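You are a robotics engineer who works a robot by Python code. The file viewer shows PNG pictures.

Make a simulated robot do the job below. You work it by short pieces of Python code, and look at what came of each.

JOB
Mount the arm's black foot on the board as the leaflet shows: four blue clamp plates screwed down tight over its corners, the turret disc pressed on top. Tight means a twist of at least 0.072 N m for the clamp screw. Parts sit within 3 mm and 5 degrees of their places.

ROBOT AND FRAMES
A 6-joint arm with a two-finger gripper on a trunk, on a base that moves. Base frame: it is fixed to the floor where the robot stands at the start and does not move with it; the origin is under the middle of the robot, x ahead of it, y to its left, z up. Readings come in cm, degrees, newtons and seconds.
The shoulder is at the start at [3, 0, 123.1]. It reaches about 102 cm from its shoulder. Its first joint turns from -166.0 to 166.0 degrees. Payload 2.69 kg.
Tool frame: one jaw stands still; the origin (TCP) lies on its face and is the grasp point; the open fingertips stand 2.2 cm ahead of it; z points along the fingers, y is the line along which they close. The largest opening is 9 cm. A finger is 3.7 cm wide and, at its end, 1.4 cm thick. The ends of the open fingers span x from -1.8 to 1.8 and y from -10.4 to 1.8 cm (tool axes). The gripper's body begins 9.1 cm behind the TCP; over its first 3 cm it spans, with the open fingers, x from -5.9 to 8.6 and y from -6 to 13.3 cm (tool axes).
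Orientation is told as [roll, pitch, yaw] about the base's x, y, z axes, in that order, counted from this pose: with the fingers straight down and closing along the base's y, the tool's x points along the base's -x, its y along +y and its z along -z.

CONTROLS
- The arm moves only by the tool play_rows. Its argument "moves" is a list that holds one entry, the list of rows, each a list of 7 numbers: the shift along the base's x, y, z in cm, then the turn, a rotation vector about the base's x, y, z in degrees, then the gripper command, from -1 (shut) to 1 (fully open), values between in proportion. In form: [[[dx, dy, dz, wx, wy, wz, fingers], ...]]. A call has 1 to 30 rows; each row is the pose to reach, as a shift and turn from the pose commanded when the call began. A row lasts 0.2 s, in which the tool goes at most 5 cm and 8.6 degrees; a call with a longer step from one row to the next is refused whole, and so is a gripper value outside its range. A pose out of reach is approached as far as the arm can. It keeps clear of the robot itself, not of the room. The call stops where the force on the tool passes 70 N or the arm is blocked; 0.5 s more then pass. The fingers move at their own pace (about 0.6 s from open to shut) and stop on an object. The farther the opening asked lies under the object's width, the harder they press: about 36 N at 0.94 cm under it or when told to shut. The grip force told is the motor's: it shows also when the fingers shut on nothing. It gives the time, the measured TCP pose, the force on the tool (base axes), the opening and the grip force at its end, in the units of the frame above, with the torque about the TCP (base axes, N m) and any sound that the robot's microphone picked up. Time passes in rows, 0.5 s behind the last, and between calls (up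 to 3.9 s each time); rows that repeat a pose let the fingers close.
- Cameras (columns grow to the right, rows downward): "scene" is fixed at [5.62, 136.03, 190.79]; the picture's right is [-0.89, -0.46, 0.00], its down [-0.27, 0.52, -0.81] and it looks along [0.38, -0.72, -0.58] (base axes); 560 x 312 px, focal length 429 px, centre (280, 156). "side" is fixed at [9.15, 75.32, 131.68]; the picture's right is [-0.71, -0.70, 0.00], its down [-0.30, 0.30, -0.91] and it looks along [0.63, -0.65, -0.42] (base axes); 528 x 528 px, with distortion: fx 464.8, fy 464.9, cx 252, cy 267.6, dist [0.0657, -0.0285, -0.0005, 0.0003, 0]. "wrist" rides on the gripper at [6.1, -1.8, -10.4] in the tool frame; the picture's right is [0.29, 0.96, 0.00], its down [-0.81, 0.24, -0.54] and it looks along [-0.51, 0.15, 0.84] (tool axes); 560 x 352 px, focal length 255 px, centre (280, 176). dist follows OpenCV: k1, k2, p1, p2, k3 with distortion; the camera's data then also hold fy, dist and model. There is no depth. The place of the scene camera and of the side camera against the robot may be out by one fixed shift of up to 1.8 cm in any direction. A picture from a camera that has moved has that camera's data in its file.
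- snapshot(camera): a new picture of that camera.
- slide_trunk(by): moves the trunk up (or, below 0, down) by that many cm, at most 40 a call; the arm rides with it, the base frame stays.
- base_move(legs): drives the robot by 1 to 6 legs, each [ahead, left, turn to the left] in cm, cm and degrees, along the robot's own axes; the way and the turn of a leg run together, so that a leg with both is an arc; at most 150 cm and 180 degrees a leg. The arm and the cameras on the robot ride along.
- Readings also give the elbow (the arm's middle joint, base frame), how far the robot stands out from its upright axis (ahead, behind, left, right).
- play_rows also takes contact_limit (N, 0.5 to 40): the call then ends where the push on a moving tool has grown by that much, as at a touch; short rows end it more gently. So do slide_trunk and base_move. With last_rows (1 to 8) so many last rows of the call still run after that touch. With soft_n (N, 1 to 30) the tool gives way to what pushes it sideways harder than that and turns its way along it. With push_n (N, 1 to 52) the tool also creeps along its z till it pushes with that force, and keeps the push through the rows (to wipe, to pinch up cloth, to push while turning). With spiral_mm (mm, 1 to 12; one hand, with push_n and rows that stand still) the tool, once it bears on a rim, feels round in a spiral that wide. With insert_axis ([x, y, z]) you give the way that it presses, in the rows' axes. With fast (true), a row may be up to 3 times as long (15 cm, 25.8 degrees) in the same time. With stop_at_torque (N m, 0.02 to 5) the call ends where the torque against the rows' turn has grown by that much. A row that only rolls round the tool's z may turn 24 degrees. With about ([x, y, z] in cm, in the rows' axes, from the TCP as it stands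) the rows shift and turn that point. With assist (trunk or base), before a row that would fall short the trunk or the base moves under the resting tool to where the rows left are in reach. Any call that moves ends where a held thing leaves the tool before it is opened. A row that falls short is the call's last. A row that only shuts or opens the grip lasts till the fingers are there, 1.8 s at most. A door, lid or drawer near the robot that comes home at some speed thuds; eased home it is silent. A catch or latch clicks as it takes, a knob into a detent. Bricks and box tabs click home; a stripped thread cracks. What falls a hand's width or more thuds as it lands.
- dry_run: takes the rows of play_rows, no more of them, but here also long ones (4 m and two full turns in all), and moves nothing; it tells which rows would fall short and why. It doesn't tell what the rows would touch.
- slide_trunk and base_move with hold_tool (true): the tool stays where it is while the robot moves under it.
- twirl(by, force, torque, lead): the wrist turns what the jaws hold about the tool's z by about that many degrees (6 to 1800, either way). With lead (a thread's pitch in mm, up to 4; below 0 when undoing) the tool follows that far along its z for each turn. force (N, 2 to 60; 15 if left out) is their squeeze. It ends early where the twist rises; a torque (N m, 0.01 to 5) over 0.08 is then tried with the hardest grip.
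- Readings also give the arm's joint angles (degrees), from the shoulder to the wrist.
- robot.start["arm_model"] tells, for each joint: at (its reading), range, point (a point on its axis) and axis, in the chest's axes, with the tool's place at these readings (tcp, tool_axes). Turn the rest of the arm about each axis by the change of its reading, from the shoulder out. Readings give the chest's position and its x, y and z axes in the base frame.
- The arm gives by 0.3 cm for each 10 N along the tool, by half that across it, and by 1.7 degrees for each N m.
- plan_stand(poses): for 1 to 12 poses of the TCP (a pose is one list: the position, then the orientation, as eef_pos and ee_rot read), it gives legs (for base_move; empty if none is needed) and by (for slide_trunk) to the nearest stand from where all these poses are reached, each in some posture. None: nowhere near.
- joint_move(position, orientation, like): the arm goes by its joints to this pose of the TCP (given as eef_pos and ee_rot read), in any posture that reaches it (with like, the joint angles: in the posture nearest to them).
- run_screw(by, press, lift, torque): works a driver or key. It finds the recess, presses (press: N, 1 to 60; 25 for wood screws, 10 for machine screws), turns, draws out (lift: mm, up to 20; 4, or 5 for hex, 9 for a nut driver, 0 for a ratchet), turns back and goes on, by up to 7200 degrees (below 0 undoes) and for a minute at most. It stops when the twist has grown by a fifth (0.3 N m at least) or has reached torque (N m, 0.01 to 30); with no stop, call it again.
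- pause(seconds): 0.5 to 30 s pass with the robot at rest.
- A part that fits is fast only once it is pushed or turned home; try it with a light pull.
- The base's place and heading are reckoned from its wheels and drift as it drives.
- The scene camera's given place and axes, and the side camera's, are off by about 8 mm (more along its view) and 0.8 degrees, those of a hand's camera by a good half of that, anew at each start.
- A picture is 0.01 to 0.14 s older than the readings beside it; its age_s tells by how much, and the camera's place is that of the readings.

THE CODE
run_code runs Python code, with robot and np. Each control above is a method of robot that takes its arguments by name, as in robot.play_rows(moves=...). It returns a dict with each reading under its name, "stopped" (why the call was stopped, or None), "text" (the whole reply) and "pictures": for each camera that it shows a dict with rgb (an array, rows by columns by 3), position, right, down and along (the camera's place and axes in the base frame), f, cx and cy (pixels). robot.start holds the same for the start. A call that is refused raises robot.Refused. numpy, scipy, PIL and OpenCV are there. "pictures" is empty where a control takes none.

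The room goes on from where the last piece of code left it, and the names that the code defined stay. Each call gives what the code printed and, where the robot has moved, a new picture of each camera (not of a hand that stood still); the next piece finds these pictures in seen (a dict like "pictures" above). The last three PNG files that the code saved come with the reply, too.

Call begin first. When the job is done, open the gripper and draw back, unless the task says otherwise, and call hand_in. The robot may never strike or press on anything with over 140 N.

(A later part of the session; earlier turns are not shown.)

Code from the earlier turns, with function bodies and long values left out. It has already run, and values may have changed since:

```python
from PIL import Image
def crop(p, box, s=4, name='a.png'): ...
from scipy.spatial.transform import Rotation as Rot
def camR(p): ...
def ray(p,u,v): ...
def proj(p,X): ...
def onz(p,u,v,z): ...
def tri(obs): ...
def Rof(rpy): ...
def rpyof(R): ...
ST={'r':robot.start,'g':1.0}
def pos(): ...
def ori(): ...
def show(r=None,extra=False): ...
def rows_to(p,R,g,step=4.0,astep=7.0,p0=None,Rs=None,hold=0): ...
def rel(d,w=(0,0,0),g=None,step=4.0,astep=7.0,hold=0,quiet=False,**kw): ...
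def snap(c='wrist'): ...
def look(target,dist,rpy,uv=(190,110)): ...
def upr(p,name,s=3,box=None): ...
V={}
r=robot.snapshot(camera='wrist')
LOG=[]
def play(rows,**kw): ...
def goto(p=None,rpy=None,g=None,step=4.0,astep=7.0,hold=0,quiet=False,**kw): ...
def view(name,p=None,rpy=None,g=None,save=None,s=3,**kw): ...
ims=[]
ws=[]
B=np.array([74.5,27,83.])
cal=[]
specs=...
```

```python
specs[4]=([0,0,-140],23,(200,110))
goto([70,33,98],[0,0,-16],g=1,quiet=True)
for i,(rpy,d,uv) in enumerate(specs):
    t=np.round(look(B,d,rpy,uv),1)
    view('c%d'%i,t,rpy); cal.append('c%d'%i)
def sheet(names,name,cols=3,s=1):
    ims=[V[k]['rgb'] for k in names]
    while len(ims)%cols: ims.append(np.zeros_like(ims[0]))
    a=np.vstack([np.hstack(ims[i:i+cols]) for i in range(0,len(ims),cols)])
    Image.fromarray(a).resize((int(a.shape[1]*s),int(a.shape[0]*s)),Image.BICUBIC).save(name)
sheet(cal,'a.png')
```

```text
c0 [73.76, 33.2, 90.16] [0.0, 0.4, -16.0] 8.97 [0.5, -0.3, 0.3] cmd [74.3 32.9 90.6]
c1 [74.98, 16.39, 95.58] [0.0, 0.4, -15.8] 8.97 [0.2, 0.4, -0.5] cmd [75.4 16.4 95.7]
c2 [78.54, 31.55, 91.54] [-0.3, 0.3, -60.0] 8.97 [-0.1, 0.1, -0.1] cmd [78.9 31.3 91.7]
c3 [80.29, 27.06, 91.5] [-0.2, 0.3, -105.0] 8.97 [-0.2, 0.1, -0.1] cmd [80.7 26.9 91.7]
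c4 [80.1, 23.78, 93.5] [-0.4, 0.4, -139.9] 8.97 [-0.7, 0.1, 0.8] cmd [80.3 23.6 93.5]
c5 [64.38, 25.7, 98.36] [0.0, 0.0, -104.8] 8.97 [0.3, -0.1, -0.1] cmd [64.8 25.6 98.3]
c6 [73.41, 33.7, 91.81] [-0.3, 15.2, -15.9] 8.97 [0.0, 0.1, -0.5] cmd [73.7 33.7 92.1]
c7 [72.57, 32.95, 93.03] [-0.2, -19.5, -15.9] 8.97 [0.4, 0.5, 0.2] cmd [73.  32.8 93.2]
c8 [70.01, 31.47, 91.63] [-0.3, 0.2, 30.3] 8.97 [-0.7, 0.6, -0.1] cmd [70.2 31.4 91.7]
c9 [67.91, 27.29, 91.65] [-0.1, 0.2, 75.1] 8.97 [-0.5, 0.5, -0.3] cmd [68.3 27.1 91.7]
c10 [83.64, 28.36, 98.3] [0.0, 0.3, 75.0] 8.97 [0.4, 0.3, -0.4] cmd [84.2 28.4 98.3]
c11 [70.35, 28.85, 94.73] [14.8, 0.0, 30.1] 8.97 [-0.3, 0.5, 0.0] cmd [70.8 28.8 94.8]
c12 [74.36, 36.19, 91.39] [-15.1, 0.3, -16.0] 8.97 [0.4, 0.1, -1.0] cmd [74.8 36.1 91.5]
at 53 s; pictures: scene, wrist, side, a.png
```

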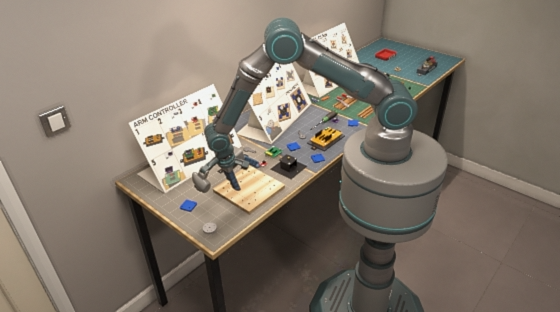

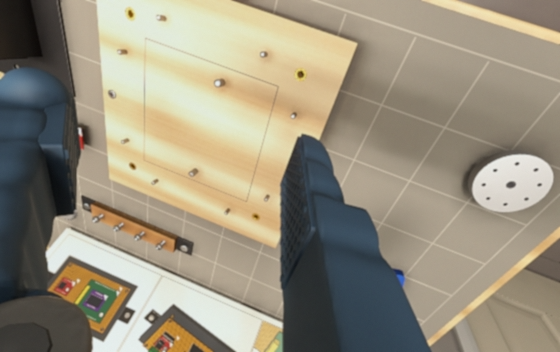

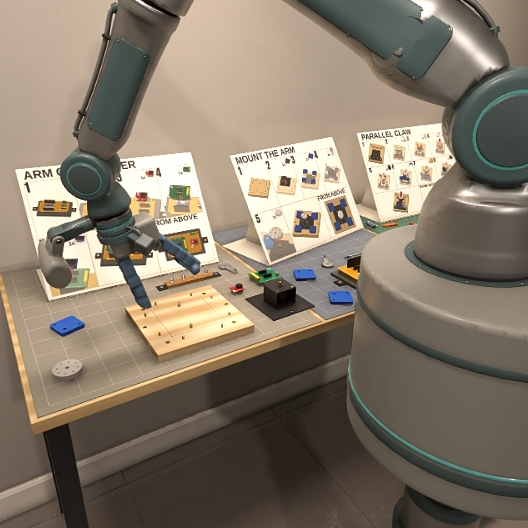

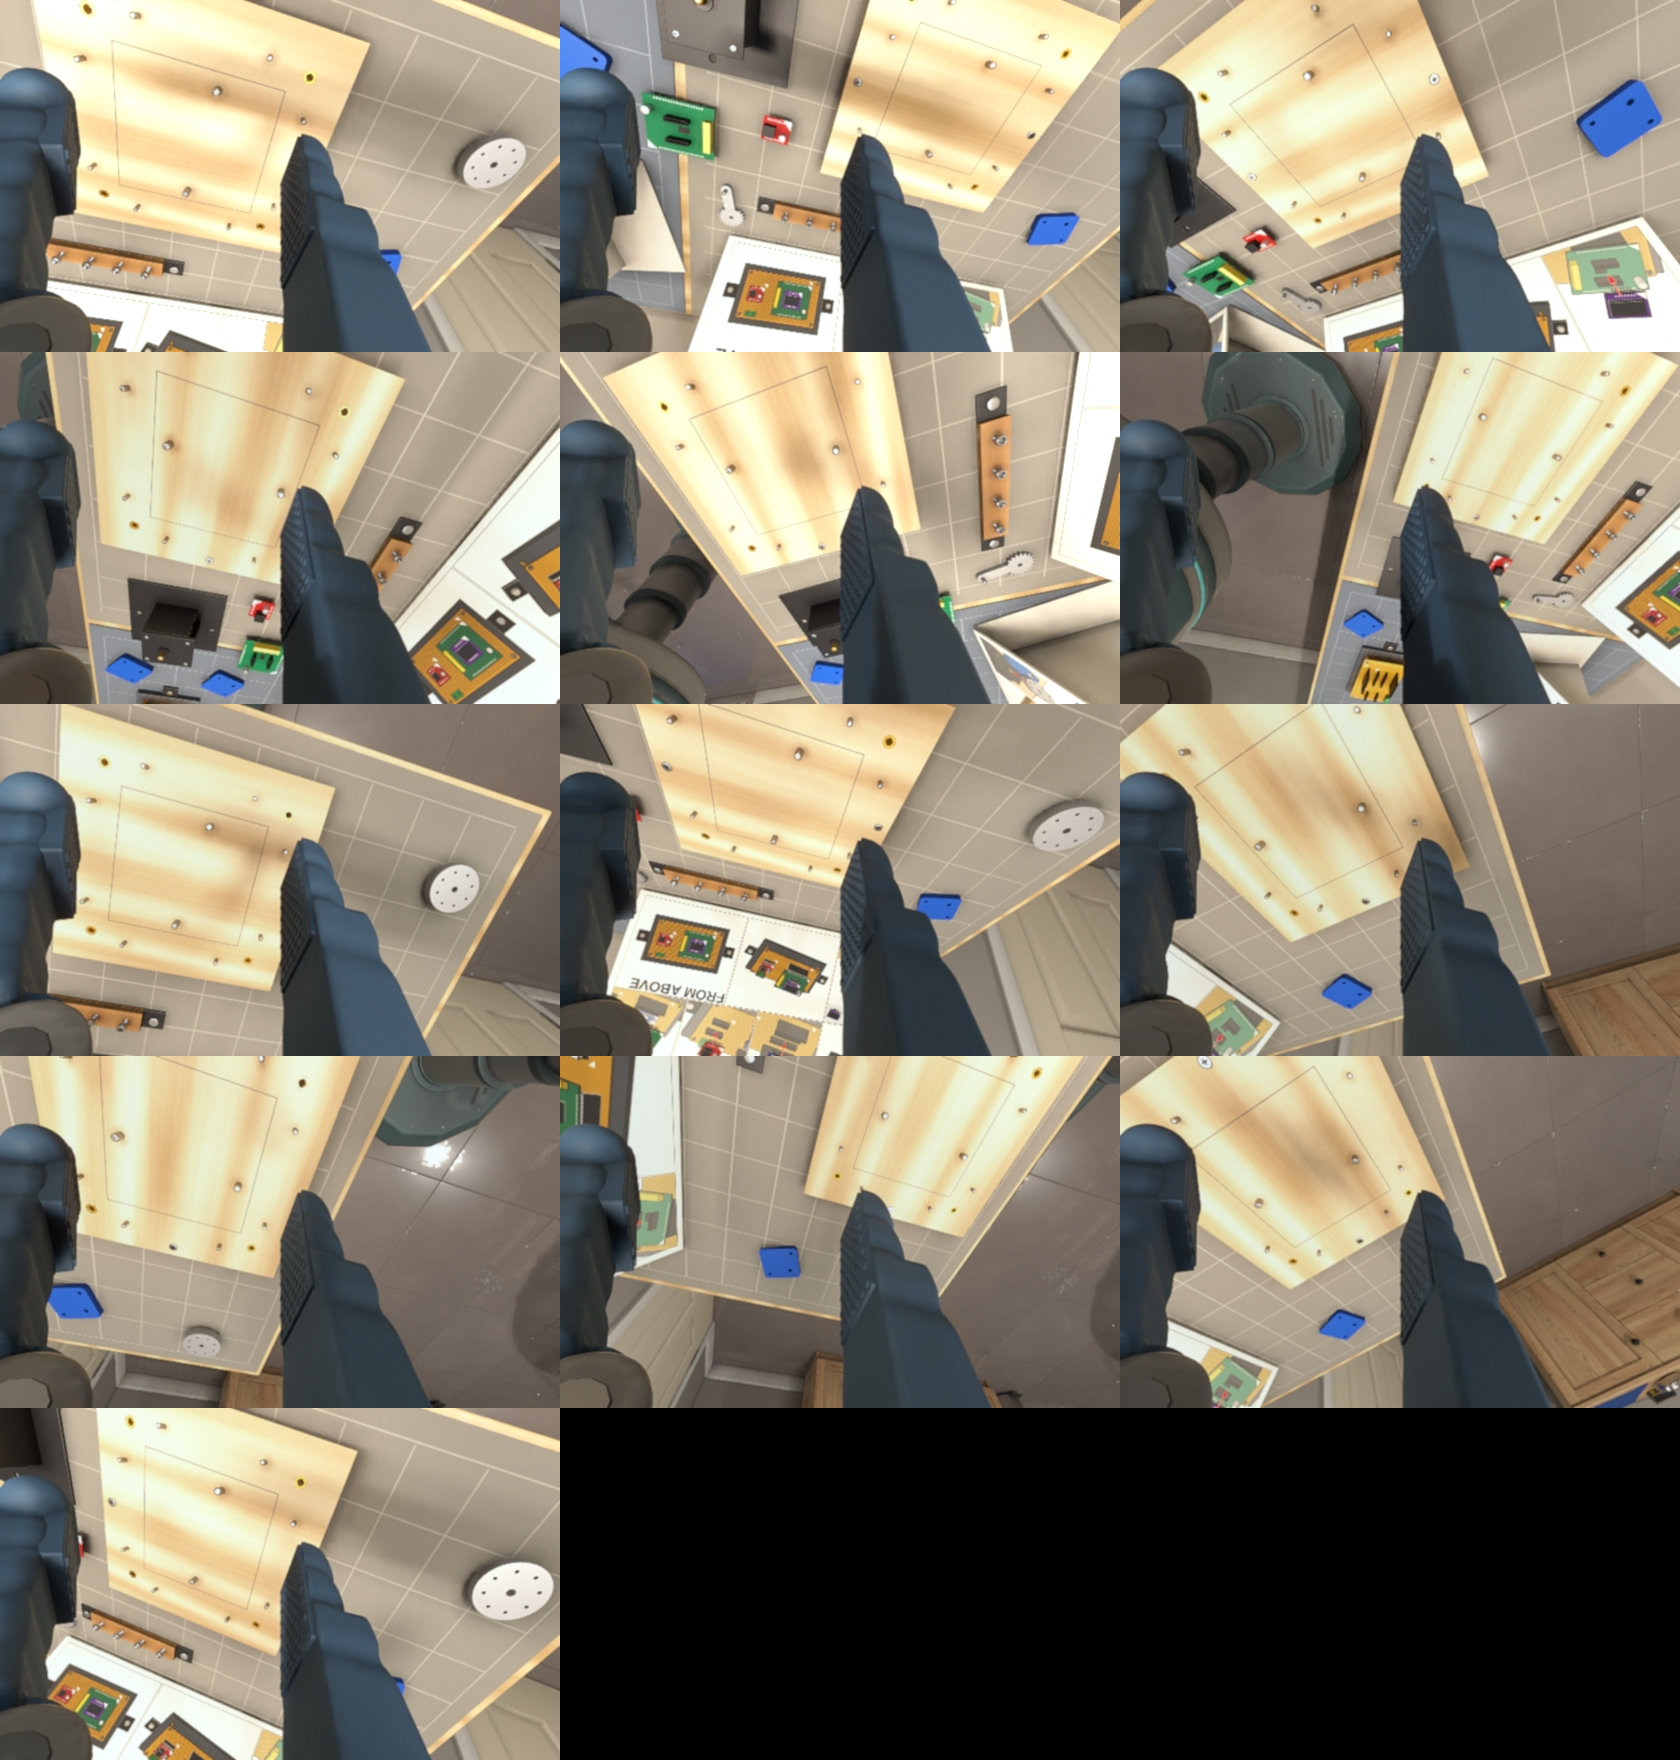

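```python
from scipy.optimize import least_squares
from scipy import ndimage as ndi
picks={
'c0':dict(oNR=(112,40),oNL=(285,92),oFR=(119,185),oFL=(250,213),iNR=(87,8),iNL=(310,77),iFR=(103,193),iFL=(260,226),bNL=(370,43)),
'c1':dict(oNR=(919,23),oNL=(1041,63),oFR=(872,150),oFL=(975,174),iNL=(1066,53),iFL=(974,186),bFR=(821,171),bFL=(983,212)),
'c2':dict(oNR=(1230,104),oNL=(1354,25),oFR=(1310,206),iNR=(1204,97),iFR=(1318,220),bFR=(1311,248),bFL=(1489,175)),
'c3':dict(oNL=(157,371),oFL=(319,425),oNR=(151,517),oFR=(275,547),iFL=(344,412),iNR=(134,525),bFL=(405,379),bNR=(101,543)),
'c4':dict(oNL=(690,420),oFL=(826,367),oNR=(758,535),iNL=(664,406),iNR=(752,548),bNL=(604,378),bNR=(742,575),bFR=(920,528)),
'c5':dict(oNL=(1492,358),oFL=(1603,401),oNR=(1442,478),oFR=(1542,506),iFL=(1625,390),iFR=(1537,518)),
'c6':dict(oNR=(122,786),oNL=(269,826),oFR=(108,920),oFL=(238,946),iNR=(104,762),iNL=(289,815),iFR=(91,930),iFL=(248,961),bNL=(335,788),bFL=(271,991)),
'c7':dict(oNL=(864,755),oFR=(716,829),oFL=(829,858),iNL=(889,741),iFR=(705,836),iFL=(837,870)),
'c8':dict(oFR=(1195,787),oFL=(1297,898),oNL=(1402,847),iFL=(1294,913),bFL=(1291,942)),
'c9':dict(oNR=(277,1098),oFL=(107,1198),oNL=(241,1233),iNR=(302,1083),iFL=(91,1208),iNL=(251,1248),bNL=(273,1278)),
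'c10':dict(oNR=(1014,1084),oFL=(854,1168),oNL=(950,1196),iNR=(1037,1073),iFL=(837,1176),iNL=(955,1210),bFL=(804,1194),bNL=(962,1237)),
'c11':dict(oNR=(1314,1066),oNL=(1390,1190),oFL=(1294,1248),iNL=(1408,1193),iFL=(1293,1261),bFL=(1292,1289)),
'c12':dict(oNR=(146,1446),oNL=(278,1494),oFR=(144,1566),oFL=(250,1609),iNR=(130,1421),iNL=(300,1482),iFR=(132,1574),iFL=(256,1623),bNL=(357,1451),bFR=(110,1587))}
OBS={k:{n:(u%560+.3,v%352+.3) for n,(u,v) in d.items()} for k,d in picks.items()}
# nominal mount
ks=cal+['g1','g0.3','g-0.3','g-0.8','g-1']
t_nom=np.mean([V[k]['R'].T@(V[k]['position']-V[k]['tcp']) for k in ks],0)
Rc_nom=Rot.from_matrix([(camR(V[k])@V[k]['R']).T for k in ks]).mean().as_matrix()  # cam->tool
print(t_nom,Rc_nom.T)
def meas(p):
    R=Rot.from_matrix([p['R'],camR(p).T@Rc_nom.T]).mean().as_matrix()
    return 0.5*(p['tcp']+p['position']-R@t_nom),R
dp=np.array([meas(V[k])[0]-V[k]['cp'] for k in ks]); dw=np.array([Rot.from_matrix(meas(V[k])[1]@V[k]['cR'].T).as_rotvec(degrees=True) for k in ks])
print(np.c_[dp,dw]); print(dp[:13].mean(0),dp[:13].std(0),dw[:13].mean(0),dw[:13].std(0))
names=sorted({n for d in OBS.values() for n in d})
X0=np.array([tri([(V[k],*OBS[k][n]) for k in OBS if n in OBS[k]])[0] for n in names])
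def mkcam(t,R,he,f=254.8):
    Rc=R@Rc_nom@Rot.from_rotvec(he[3:6],degrees=True).as_matrix()
    return dict(position=t+R@(t_nom+he[:3]),right=Rc[:,0],down=Rc[:,1],along=Rc[:,2],f=f,cx=280.,cy=176.)
M={k:meas(V[k]) for k in cal}
def res(x):
    he=x[:6];X=x[6:6+3*len(names)].reshape(-1,3);D=x[6+3*len(names):].reshape(-1,6);out=[he[:3]/0.6,he[3:]/0.8]
    for i,k in enumerate(cal):
        c=mkcam(M[k][0]+D[i,:3],Rot.from_rotvec(D[i,3:],degrees=True).as_matrix()@M[k][1],he)
        idx=[names.index(n) for n in OBS[k]]
        out+= [((proj(c,X[idx])-np.array(list(OBS[k].values())))/0.5).ravel(),D[i,:3]/0.07,D[i,3:]/0.15]
    return np.concatenate(out)
s=least_squares(res,np.r_[np.zeros(6),X0.ravel(),np.zeros(6*len(cal))],loss='soft_l1')
print('cost',s.cost,len(s.fun)); he=s.x[:6]; print('he',he, np.sqrt(np.diag(np.linalg.inv(s.jac.T@s.jac)))[:6])
XP=dict(zip(names,s.x[6:6+3*len(names)].reshape(-1,3)))
for n in names: print(n,XP[n])
print(s.x[6+3*len(names):].reshape(-1,6))
```

```text
[  6.157  -1.826 -10.451] [[ 0.288  0.958 -0.   ]
 [-0.808  0.243 -0.536]
 [-0.514  0.155  0.844]]
[[-0.542  0.3   -0.441  0.111  0.362  0.011]
 [-0.422 -0.024 -0.105  0.118  0.353  0.203]
 [-0.416  0.226 -0.131  0.105  0.409  0.03 ]
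 [-0.426  0.053 -0.178  0.301  0.073  0.006]
 [-0.24   0.187 -0.05   0.579 -0.083  0.08 ]
 [-0.481  0.088  0.053  0.025  0.075  0.183]
 [-0.323  0.052 -0.254 -0.196  0.256  0.196]
 [-0.408  0.196 -0.078 -0.091  0.561 -0.068]
 [-0.296  0.09  -0.084 -0.301  0.028  0.319]
 [-0.353  0.185 -0.15  -0.164  0.     0.047]
 [-0.606  0.026  0.005 -0.264  0.081 -0.019]
 [-0.472  0.049 -0.067 -0.212 -0.071  0.11 ]
 [-0.45   0.094 -0.155 -0.055  0.261 -0.001]
 [-0.245  0.372 -0.347 -0.031  0.443  0.117]
 [-0.346  0.33  -0.325  0.009  0.282  0.108]
 [-0.297  0.24  -0.255 -0.006  0.302  0.13 ]
 [-0.253  0.324 -0.312 -0.058  0.361  0.118]
 [-0.24   0.33  -0.253 -0.116  0.425  0.044]]
[-0.418  0.117 -0.126] [0.096 0.09  0.118] [-0.003  0.177  0.084] [0.24  0.195 0.107]
cost 111.66629007196738 280
he [-0.014 -0.5    0.685  0.313  0.168 -0.109] [0.068 0.061 0.158 0.141 0.153 0.195]
bFL [87.847 33.304 81.825]
bFR [82.612 14.071 81.9  ]
bNL [68.59  38.434 81.857]
bNR [63.135 18.963 81.521]
iFL [84.19  31.138 81.867]
iFR [80.476 17.686 81.954]
iNL [70.671 34.782 81.951]
iNR [67.035 21.299 81.906]
oFL [82.519 30.24  81.931]
oFR [79.569 19.275 81.932]
oNL [71.626 33.141 81.922]
oNR [68.669 22.199 81.829]
[[ 0.051 -0.002 -0.015  0.02   0.003  0.048]
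 [-0.016 -0.018 -0.019 -0.085  0.04  -0.229]
 [ 0.003  0.01   0.1    0.037 -0.029  0.113]
 [-0.057  0.068 -0.01   0.029 -0.007  0.045]
 [-0.011  0.028  0.005 -0.034  0.002 -0.007]
 [ 0.038 -0.051 -0.039 -0.041  0.037 -0.135]
 [ 0.006 -0.005 -0.009 -0.006  0.025 -0.011]
 [ 0.011 -0.019 -0.005 -0.022 -0.011  0.029]
 [-0.05   0.037 -0.012  0.033  0.046  0.02 ]
 [-0.054  0.003 -0.002 -0.013  0.013  0.169]
 [ 0.064 -0.036 -0.039 -0.052 -0.043 -0.083]
 [-0.037 -0.004  0.032  0.008 -0.007  0.009]
 [ 0.059 -0.002  0.061  0.013 -0.089 -0.008]]
at 53 s; pictures: none, as the robot has not moved
```

```python
def samp(img,uv,order=1):
    uv=np.asarray(uv); 
    if img.ndim==2: return ndi.map_coordinates(img,[uv[...,1]-.5,uv[...,0]-.5],order=order,mode='nearest')
    return np.stack([samp(img[...,c],uv,order) for c in range(img.shape[2])],-1)
def Rz(a): return Rot.from_euler('z',a,degrees=True).as_matrix()
def rect(c,img,org,ang,half,ppc,order=3):
    # top view: image up = local +x (far), image left = local +y
    n=int(2*half*ppc); a=half-(np.arange(n)+.5)/ppc
    xx,yy=np.meshgrid(a,a,indexing='ij'); P=np.stack([xx,yy,0*xx],-1).reshape(-1,3)@Rz(ang).T+org
    uv=proj(c,P).reshape(n,n,2); out=samp(img.astype(float),uv,order)
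    out[(uv[...,0]<0)|(uv[...,0]>img.shape[1])|(uv[...,1]<0)|(uv[...,1]>img.shape[0])]=0
    return np.clip(out,0,255).astype(np.uint8)
def line_meas(c,img,A,Bp,kind,n=30,w=3.0):
    out=[]; f=img.astype(float); g=f.mean(2)
    for s_ in np.linspace(0.06,0.94,n):
        P=A+(Bp-A)*s_; uv=proj(c,[P,P+(Bp-A)*0.01]); t=uv[1]-uv[0]; t/=np.linalg.norm(t); nn=np.array([-t[1],t[0]]); u=uv[0]
        if not(6<u[0]<554 and 6<u[1]<346): continue
        o=np.arange(-w-1.5,w+1.51,0.25); grid=u+o[:,None,None]*nn+np.arange(-2,2.1,1)[None,:,None]*t
        col=samp(f,grid,1).mean(1); 
        if col[:,0].min()<110 or (col[:,2]-col[:,0]).max()>5: continue
        pr=col[:,0]+col[:,1]
        if kind=='ridge':
            bg=np.linspace(pr[:4].mean(),pr[-4:].mean(),len(o)); d=bg-pr; i=d.argmax()
            if d[i]<18 or abs(o[i])>w: continue
            ww=np.clip(d-0.35*d[i],0,None)*(abs(o-o[i])<2); off=(ww*o).sum()/ww.sum()
        else:
            d=abs(np.gradient(pr)); i=d.argmax()
            if d[i]<5 or abs(o[i])>w: continue
            ww=np.clip(d-0.35*d[i],0,None)*(abs(o-o[i])<2); off=(ww*o).sum()/ww.sum()
        out.append((s_,u+off*nn))
    return out
def blob(c,img,P,rad=0.3,chan=(0,1)):
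    u=proj(c,P)[0]
    if not(6<u[0]<554 and 6<u[1]<346): return None
    rpx=rad*c['f']/((P-c['position'])@c['along'])
    g=img.astype(float)[...,list(chan)].mean(2)
    for it in range(3):
        o=np.arange(-rpx-1.5,rpx+1.51,0.25); gx,gy=np.meshgrid(o,o); uv=u+np.stack([gx,gy],-1); val=samp(g,uv); rr=np.hypot(gx,gy)
        ring=val[(rr>rpx+.7)&(rr<rpx+1.5)]; bg=np.median(ring); lo=val[rr<rpx+.5].min()
        if np.percentile(ring,5)<120 or bg-lo<40: return None
        ww=np.clip((bg*0.75+lo*0.25-val)/(0.5*(bg-lo)),0,1)*(rr<rpx+1.2); u=u+np.array([(ww*gx).sum(),(ww*gy).sum()])/ww.sum()
    return u
SG=dict(NR=(-1,-1),NL=(-1,1),FL=(1,1),FR=(1,-1)); order4=['NR','NL','FL','FR']
def bpts(b,half): return [np.array(b[:3])+Rz(b[3])@np.array([SG[k][0]*half,SG[k][1]*half,0]) for k in order4]
def board_meas(c,img,b,dims,w=3.0):
    L=[];Pn=[]
    for j,kind in ((0,'ridge'),(1,'edge')):
        q=bpts(b,dims[j]); cl=Rz(b[3]).T@(c['position']-b[:3])
        for i in range(4):
            mid=Rz(b[3]).T@((q[i]+q[(i+1)%4])/2-b[:3]); 
            if kind=='edge' and cl@mid/dims[j]>dims[j]-0.3: continue
            m=line_meas(c,img,q[i],q[(i+1)%4],kind,w=w)
            if len(m)>3: L.append((j,i,np.array([x[1] for x in m])))
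    for i,P in enumerate(bpts(b,dims[2])):
        u=blob(c,img,P)
        if u is not None: Pn.append((i,u))
    return L,Pn
def board_res(c,ms,b,dims):
    out=[]; Q=[bpts(b,d) for d in dims]
    for j,i,uv in ms[0]:
        A,Bq=Q[j][i],Q[j][(i+1)%4]; Rm=camR(c); nrm=np.cross(Rm@(A-c['position']),Rm@(Bq-c['position'])); nrm/=np.hypot(nrm[0],nrm[1])
        out.append(((uv[:,0]-280)*nrm[0]+(uv[:,1]-176)*nrm[1]+c['f']*nrm[2])/(0.3 if j==0 else 0.5))
    for i,u in ms[1]: out.append((proj(c,Q[2][i])[0]-u)/0.2)
    return np.concatenate(out) if out else np.zeros(0)
ctr=np.mean([XP['i'+k] for k in order4],0); b=np.r_[ctr,-15.1]; dims=np.array([5.65,10,7.])
D=s.x[6+3*len(names):].reshape(-1,6).copy(); f_=254.8
def vcam(k,Di,he,f=254.8): return mkcam(M[k][0]+Di[:3],Rot.from_rotvec(Di[3:],degrees=True).as_matrix()@M[k][1],he,f)
for it in range(2):
    MS={k:board_meas(vcam(k,D[i],he),V[k]['rgb'],b,dims) for i,k in enumerate(cal)}
    def res2(x):
        he=x[:6];b=x[6:10];dims=x[10:13];D=x[14:].reshape(-1,6);out=[he[:3]/0.6,he[3:]/0.8,[(x[13]-254.8)/0.5]]
        for i,k in enumerate(cal): out+=[board_res(vcam(k,D[i],he,x[13]),MS[k],b,dims),D[i,:3]/0.07,D[i,3:]/0.15]
        return np.concatenate(out)
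    s2=least_squares(res2,np.r_[he,b,dims,254.8,D.ravel()],loss='soft_l1')
    he=s2.x[:6];b=s2.x[6:10];dims=s2.x[10:13];D=s2.x[14:].reshape(-1,6)
    print(s2.cost,len(s2.fun),he,b,dims,s2.x[13]); print(np.sqrt(np.diag(np.linalg.inv(s2.jac.T@s2.jac)))[:14])
print(np.c_[D,[np.std(board_res(vcam(k,D[i],he),MS[k],b,dims)) for i,k in enumerate(cal)]])
CC={k:vcam(k,D[i],he,s2.x[13]) for i,k in enumerate(cal)}
Image.fromarray(np.vstack([np.hstack([rect(CC[k],V[k]['rgb'],b[:3],b[3],10.5,38) for k in kk]) for kk in (['c0','c3'],['c9','c6'])])).save('a.png')
```

```text
125.19233762955278 2437 [ 0.024 -0.448  0.67   0.268  0.071 -0.213] [ 75.591  26.218  81.972 -15.063] [5.658 9.958 6.965] 255.29721660971526
[0.038 0.037 0.14  0.053 0.1   0.15  0.029 0.027 0.132 0.168 0.018 0.032 0.022 0.295]
99.2653050154525 2422 [ 0.024 -0.448  0.67   0.271  0.073 -0.214] [ 75.591  26.218  81.971 -15.063] [5.658 9.958 6.966] 255.29152344980386
[0.038 0.037 0.14  0.053 0.1   0.15  0.029 0.027 0.131 0.168 0.018 0.032 0.022 0.294]
[[ 0.027 -0.012  0.024  0.006  0.017  0.017  0.8  ]
 [ 0.016 -0.007 -0.047  0.033  0.085 -0.011  0.553]
 [-0.009 -0.01   0.096 -0.002 -0.09  -0.063  0.474]
 [-0.071  0.047 -0.02   0.1    0.11  -0.002  0.493]
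 [ 0.014  0.017 -0.056 -0.084  0.244  0.006  0.523]
 [ 0.02  -0.061 -0.008 -0.018 -0.105 -0.011  0.616]
 [-0.002  0.01   0.06  -0.008  0.071 -0.006  0.474]
 [-0.014  0.016 -0.001 -0.242  0.055 -0.055  0.761]
 [-0.025  0.031 -0.047  0.056  0.004  0.003  0.512]
 [-0.044 -0.002  0.02   0.004 -0.001  0.1    0.547]
 [ 0.089 -0.026 -0.094 -0.023  0.332  0.072  0.568]
 [-0.031  0.009  0.034  0.017 -0.011 -0.062  0.494]
 [ 0.039 -0.018  0.034 -0.061 -0.031 -0.003  0.56 ]]
at 53 s; pictures: a.png
```

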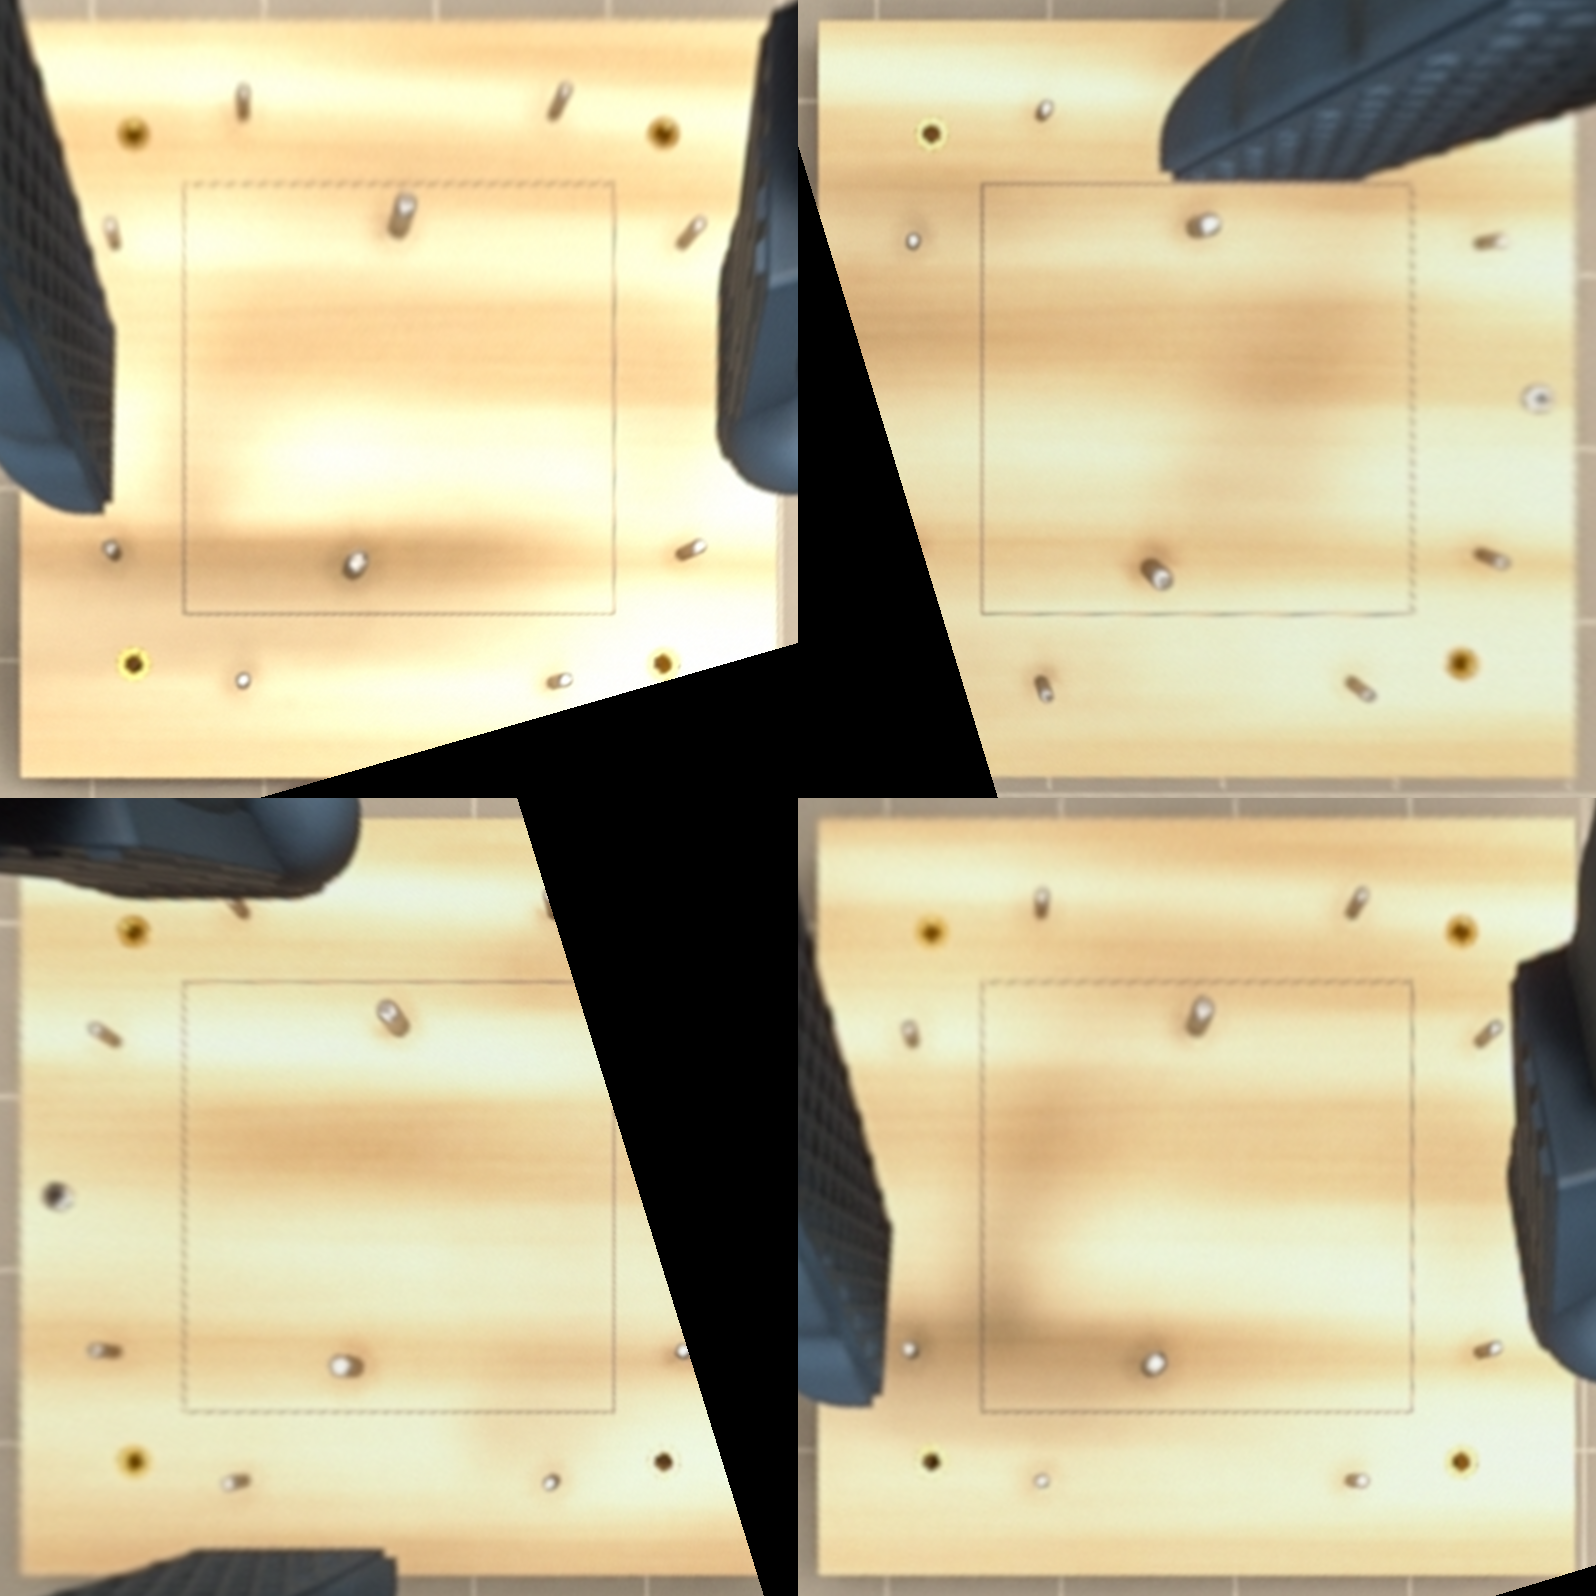

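```python
def res3(x):
    he=x[:6];b=x[6:10];dims=[x[10],x[11],7.0];D=x[12:].reshape(-1,6);out=[he[:3]/0.6,he[3:]/0.8]
    for i,k in enumerate(cal): out+=[board_res(vcam(k,D[i],he),MS[k],b,dims),D[i,:3]/0.07,D[i,3:]/0.15]
    return np.concatenate(out)
s3=least_squares(res3,np.r_[he,b,dims[:2],D.ravel()],loss='soft_l1')
he=s3.x[:6];BD=s3.x[6:10].copy();DIMS=np.r_[s3.x[10:12],7.0];D=s3.x[12:].reshape(-1,6)
print(s3.cost,he,BD,DIMS); print(np.sqrt(np.diag(np.linalg.inv(s3.jac.T@s3.jac)))[:12])
CC={k:vcam(k,D[i],he) for i,k in enumerate(cal)}
tc=t_nom+he[:3]; Rct=Rc_nom@Rot.from_rotvec(he[3:6],degrees=True).as_matrix()
TC=dict(position=tc,right=Rct[:,0],down=Rct[:,1],along=Rct[:,2],f=254.8,cx=280.,cy=176.)   # camera in tool frame
true=np.array([np.r_[M[k][0]+D[i,:3]-V[k]['cp'],Rot.from_matrix(Rot.from_rotvec(D[i,3:],degrees=True).as_matrix()@M[k][1]@V[k]['cR'].T).as_rotvec(degrees=True)] for i,k in enumerate(cal)])
print(true,true.mean(0),true.std(0))
ST['cp']=ST['cp']+true.mean(0)[:3]; ST['cR']=Rot.from_rotvec(true.mean(0)[3:],degrees=True).as_matrix()@ST['cR']
def b2w(p): return BD[:3]+np.array(p,float)@Rz(BD[3]).T
def w2b(p): return (np.array(p,float)-BD[:3])@Rz(BD[3])
def cam(k):
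    if k in CC: return CC[k]
    t,R=meas(V[k]); return mkcam(t,R,he)
def look(target,dist,rpy,uv=(190,110)):
    R=Rof(rpy); d=Rct@np.array([(uv[0]-280)/254.8,(uv[1]-176)/254.8,1]); d/=np.linalg.norm(d)
    return np.array(target)-R@(tc+dist*d)
goto([72,24,97],[0,0,-15],quiet=True)
F=np.array([68,7,83.])
for n,rpy,d,uv in [('f1',[0,0,-15],21,(190,100)),('f2',[0,0,-105],21,(190,100)),('f3',[0,0,75],21,(190,100)),('f4',[0,-30,-15],22,(190,130))]:
    t=look(F,d,rpy,uv); view(n,t,rpy)
sheet(['f1','f2','f3','f4'],'a.png',2,1.6)
```

```text
101.73557226239383 [ 0.027 -0.435  0.609  0.293  0.068 -0.183] [ 75.605  26.211  81.953 -15.095] [ 5.686 10.007  7.   ]
[0.029 0.038 0.129 0.051 0.1   0.15  0.029 0.027 0.129 0.169 0.002 0.004]
[[-0.516  0.299 -0.431  0.126  0.378  0.033]
 [-0.4   -0.095 -0.139  0.108  0.449  0.182]
 [-0.41   0.224 -0.043  0.116  0.319 -0.032]
 [-0.477  0.103 -0.208  0.393  0.18   0.009]
 [-0.206  0.198 -0.106  0.491  0.145  0.084]
 [-0.509  0.023  0.069  0.009  0.016  0.159]
 [-0.331  0.081 -0.202 -0.202  0.331  0.188]
 [-0.419  0.216 -0.081 -0.328  0.589 -0.112]
 [-0.323  0.126 -0.136 -0.245  0.049  0.323]
 [-0.402  0.176 -0.137 -0.159  0.006  0.155]
 [-0.457  0.001 -0.068 -0.291  0.365  0.045]
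 [-0.506  0.058 -0.026 -0.181 -0.07   0.041]
 [-0.408  0.089 -0.127 -0.097  0.232  0.007]] [-0.413  0.115 -0.126 -0.02   0.23   0.083] [0.084 0.103 0.113 0.247 0.189 0.11 ]
f1 [68.92, 14.12, 92.06] [0.1, -0.3, -14.9] 8.97 [0.2, -0.2, -0.1] cmd [69.005 14.142 92.318]
f2 [75.11, 6.12, 92.29] [-0.2, 0.2, -105.1] 8.97 [0.2, 0.4, -0.5] cmd [75.142  5.995 92.318]
f3 [60.77, 7.96, 92.28] [0.1, 0.1, 75.0] 8.97 [-0.2, 0.1, -0.3] cmd [60.858  8.005 92.318]
f4 [61.13, 8.24, 92.14] [-1.2, -0.7, 69.9] 8.97 [-0.3, -0.1, 0.6] cmd [62.44  15.655 89.498]
at 66 s; pictures: scene, wrist, side, a.png
```

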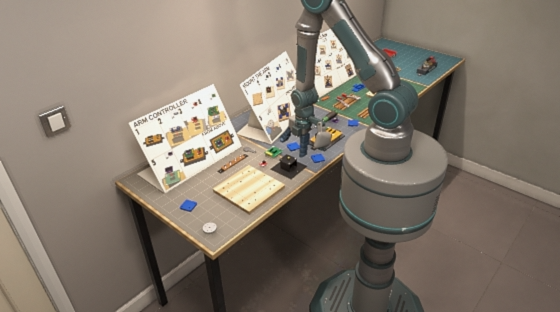

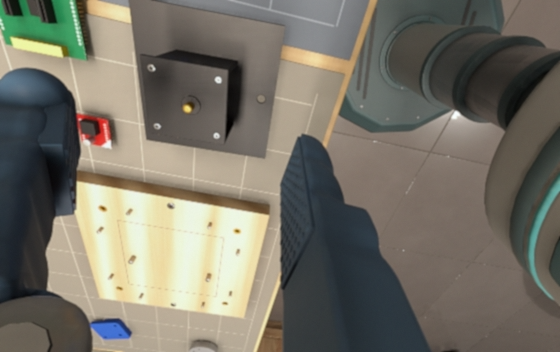

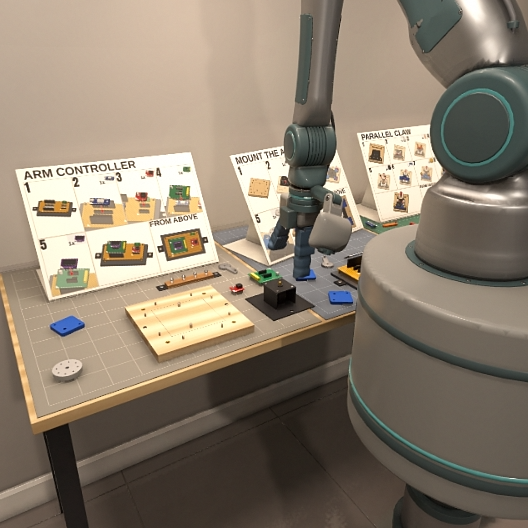

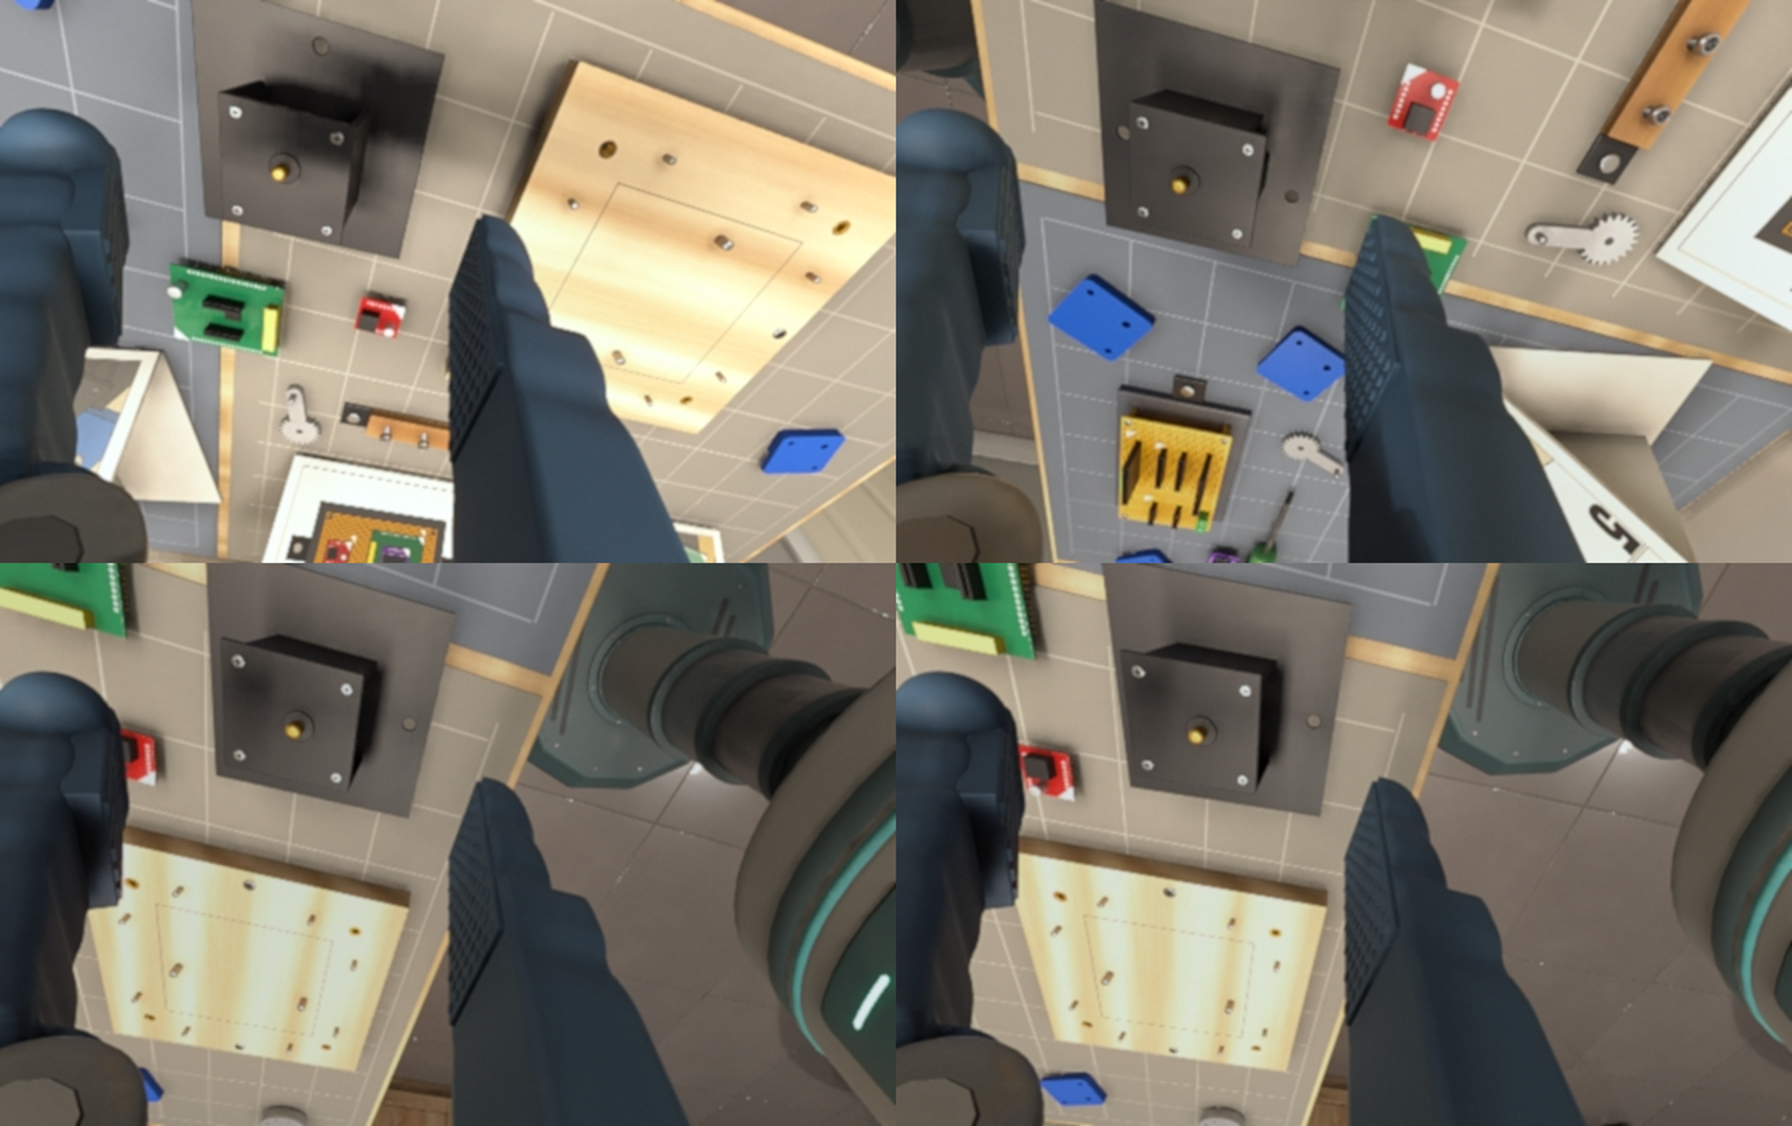

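```python
print(ST['r']['text']); print({k:v for k,v in ST['r'].items() if k not in('pictures','text')})
```

```text
time_s: 65.9
eef_pos: [61.13, 8.24, 92.14]
ee_rot: [-1.2, -0.7, 69.9]
wrist_force: [-0.3, -0.1, 0.6]
ft_torque: [-0.02, -0.01, 0.0]
grip_width: 8.97
grip_force: 0.1
joint angles: [9.4, 36.7, 0.0, 140.6, 19.4, 1.3, -98.6]
elbow: [54.38, 9.18, 153.22]
out of reach, approached as far as the arm can: row 2 (row 2: the arm can't take that pose from this posture; short by 0.8 cm and 8.0 degrees)
joints allow a turn about the tool's z of: [330.0, -80.0]
trunk travel left (down, up): [-30.0, 24.0]
robot x, y, heading: [24.54, 13.73, 0.2]
stands out: [47.2, 27.0, 27.0, 27.0]
chest position: [24.83, 13.46, 123.04]
chest axes: [[1.0, 0.0016, -0.0026], [-0.0016, 1.0, 0.0004], [0.0026, -0.0004, 1.0]]
{'stopped': None, 'time_s': 65.9, 'eef_pos': [61.13, 8.24, 92.14], 'ee_rot': [-1.2, -0.7, 69.9], 'wrist_force': [-0.3, -0.1, 0.6], 'ft_torque': [-0.02, -0.01, 0.0], 'grip_width': 8.97, 'grip_force': 0.1, 'joint angles': [9.4, 36.7, 0.0, 140.6, 19.4, 1.3, -98.6], 'elbow': [54.38, 9.18, 153.22], 'out of reach, approached as far as the arm can': "row 2 (row 2: the arm can't take that pose from this posture; short by 0.8 cm and 8.0 degrees)", "joints allow a turn about the tool's z of": [330.0, -80.0], 'trunk travel left (down, up)': [-30.0, 24.0], 'robot x, y, heading': [24.54, 13.73, 0.2], 'stands out': [47.2, 27.0, 27.0, 27.0], 'chest position': [24.83, 13.46, 123.04], 'chest axes': [[1.0, 0.0016, -0.0026], [-0.0016, 1.0, 0.0004], [0.0026, -0.0004, 1.0]]}
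at 66 s; pictures: none, as the robot has not moved
```

```python
def resync(r=None):
    r=r or ST['r']; ST['r']=r
    w=r['pictures'].get('wrist')
    if w is not None:
        p=dict(w); p['tcp']=pos(); p['R']=ori(); ST['cp'],ST['cR']=meas(p)
    else: ST['cp']=pos(); ST['cR']=ori()
    LOG.clear()
def short(r): return any('out of reach' in k for k in r)
def play(rows,**kw):
    r=robot.play_rows(moves=[rows],**kw); ST['r']=r; ST['g']=rows[-1][6]
    if r['stopped'] or short(r) or any(k in kw for k in ('push_n','soft_n','about','assist')):
        resync()
        if short(r): print('SHORT',[v for k,v in r.items() if 'out of reach' in k])
    else:
        ST['cp']=ST['cp']+np.array(rows[-1][:3]); ST['cR']=Rot.from_rotvec(rows[-1][3:6],degrees=True).as_matrix()@ST['cR']
        w=r['pictures'].get('wrist')
        if w is not None and np.linalg.norm(r['wrist_force'])<3:
            p=dict(w); p['tcp']=pos(); p['R']=ori(); t,R=meas(p)
            LOG.append(np.r_[t-ST['cp'],Rot.from_matrix(R@ST['cR'].T).as_rotvec(degrees=True)])
    return r
def trim(n=8):
    # shift the tracked pose by the mean error of the last readings
    if not LOG: return
    e=np.mean(LOG[-n:],0); ST['cp']=ST['cp']+e[:3]; ST['cR']=Rot.from_rotvec(e[3:],degrees=True).as_matrix()@ST['cR']
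    for i in range(len(LOG)): LOG[i]=LOG[i]-e
    return e
def goto(p=None,rpy=None,g=None,step=4.0,astep=7.0,hold=0,quiet=False,**kw):
    p=ST['cp'] if p is None else np.array(p,float)
    R=ST['cR'] if rpy is None else (np.array(rpy) if np.shape(rpy)==(3,3) else Rof(rpy))
    g=ST['g'] if g is None else g
    for k in range(8):
        rows=rows_to(p,R,g,step,astep,p0=ST['cp'],Rs=ST['cR'],hold=hold)
        r=play(rows[:30],**kw)
        if len(rows)<=30 or r['stopped'] or short(r): break
    if not quiet or r['stopped'] or short(r): show()
    if (short(r) or r['stopped']) and not kw: raise RuntimeError('move ended early')
    return r
def show(r=None,extra=False):
    r=r or ST['r']
    print('t',r['time_s'],'pos',r['eef_pos'],'rot',r['ee_rot'],'F',r['wrist_force'],'T',r['ft_torque'],'w',r['grip_width'],'gf',r['grip_force'],'stop',r['stopped'])
    known=('time_s','eef_pos','ee_rot','wrist_force','ft_torque','grip_width','grip_force','joint angles','elbow','trunk travel','robot x','stands out','chest','joints allow')
    for l in r['text'].split('\n'):
        if extra or not l.startswith(known): print('   |',l)
resync()
goto([64,8,100],[0,0,70])
r=robot.slide_trunk(by=-14,hold_tool=True); resync(r); show(extra=True)
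```

```text
t 67.0 pos [63.81, 8.15, 100.05] rot [-0.2, 0.0, 70.0] F [0.8, -0.4, 0.6] T [0.01, 0.01, -0.02] w 8.97 gf 0.1 stop None
t 69.7 pos [63.86, 8.14, 100.04] rot [-0.3, 0.0, 70.0] F [0.8, 0.1, -0.6] T [0.0, -0.01, 0.02] w 8.97 gf 0.0 stop None
   | time_s: 69.7
   | eef_pos: [63.86, 8.14, 100.04]
   | ee_rot: [-0.3, 0.0, 70.0]
   | wrist_force: [0.8, 0.1, -0.6]
   | ft_torque: [0.0, -0.01, 0.02]
   | grip_width: 8.97
   | grip_force: 0.0
   | joint angles: [8.6, 6.4, 0.0, 131.4, -0.1, 41.8, -78.4]
   | elbow: [35.9, 12.48, 149.02]
   | trunk travel left (down, up): [-16.0, 38.0]
   | robot x, y, heading: [24.54, 13.73, 0.2]
   | stands out: [50.1, 27.0, 27.0, 27.0]
   | chest position: [24.72, 13.64, 108.98]
   | chest axes: [[1.0, 0.0016, -0.0018], [-0.0016, 1.0, 0.0002], [0.0018, -0.0002, 1.0]]
at 70 s; pictures: scene, wrist, side
```

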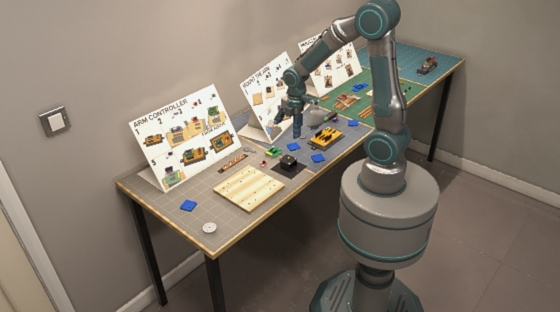

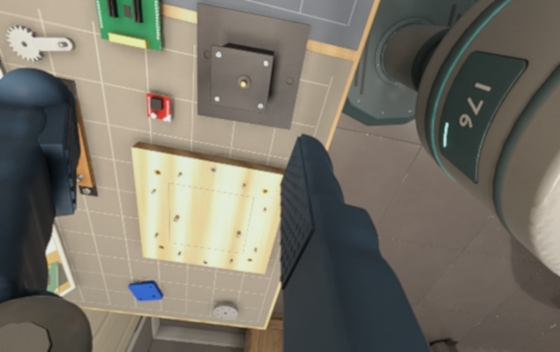

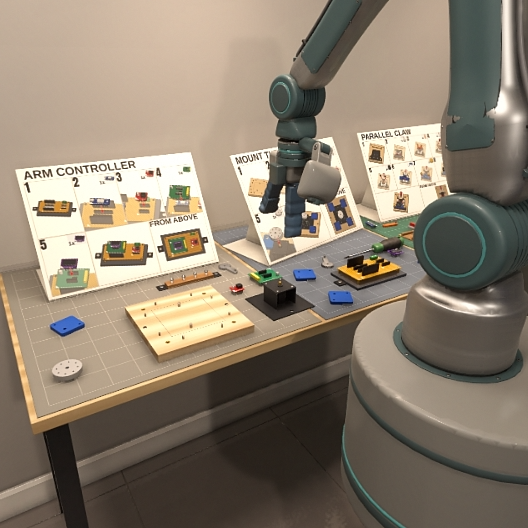

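```python
goto([64,-4,100],[0,0,-15],quiet=True)
view('p23',look([66,-6,80.5],24,[0,0,-15],(190,100)),[0,0,-15],save='a.png',s=2.5)
view('drv0',look([66,-36,81],25,[0,0,-15],(190,120)),[0,0,-15],save='b.png',s=2.5)
view('far',[50,-42,104],[0,-15,-100],save='c.png')
```

```text
p23 [66.12, 1.86, 92.48] [0.3, 0.3, -15.0] 8.97 [0.5, 0.2, 0.4] cmd [66.212  2.079 92.556]
drv0 [64.28, -27.61, 93.28] [0.2, 0.0, -15.0] 8.97 [-0.7, -0.4, -1.3] cmd [ 64.3   -27.527  93.396]
far [49.96, -42.09, 104.1] [0.3, -14.8, -99.9] 8.97 [1.9, -0.6, -0.7] cmd [ 50. -42. 104.]
at 80 s; pictures: scene, wrist, side, a.png, b.png, c.png
```

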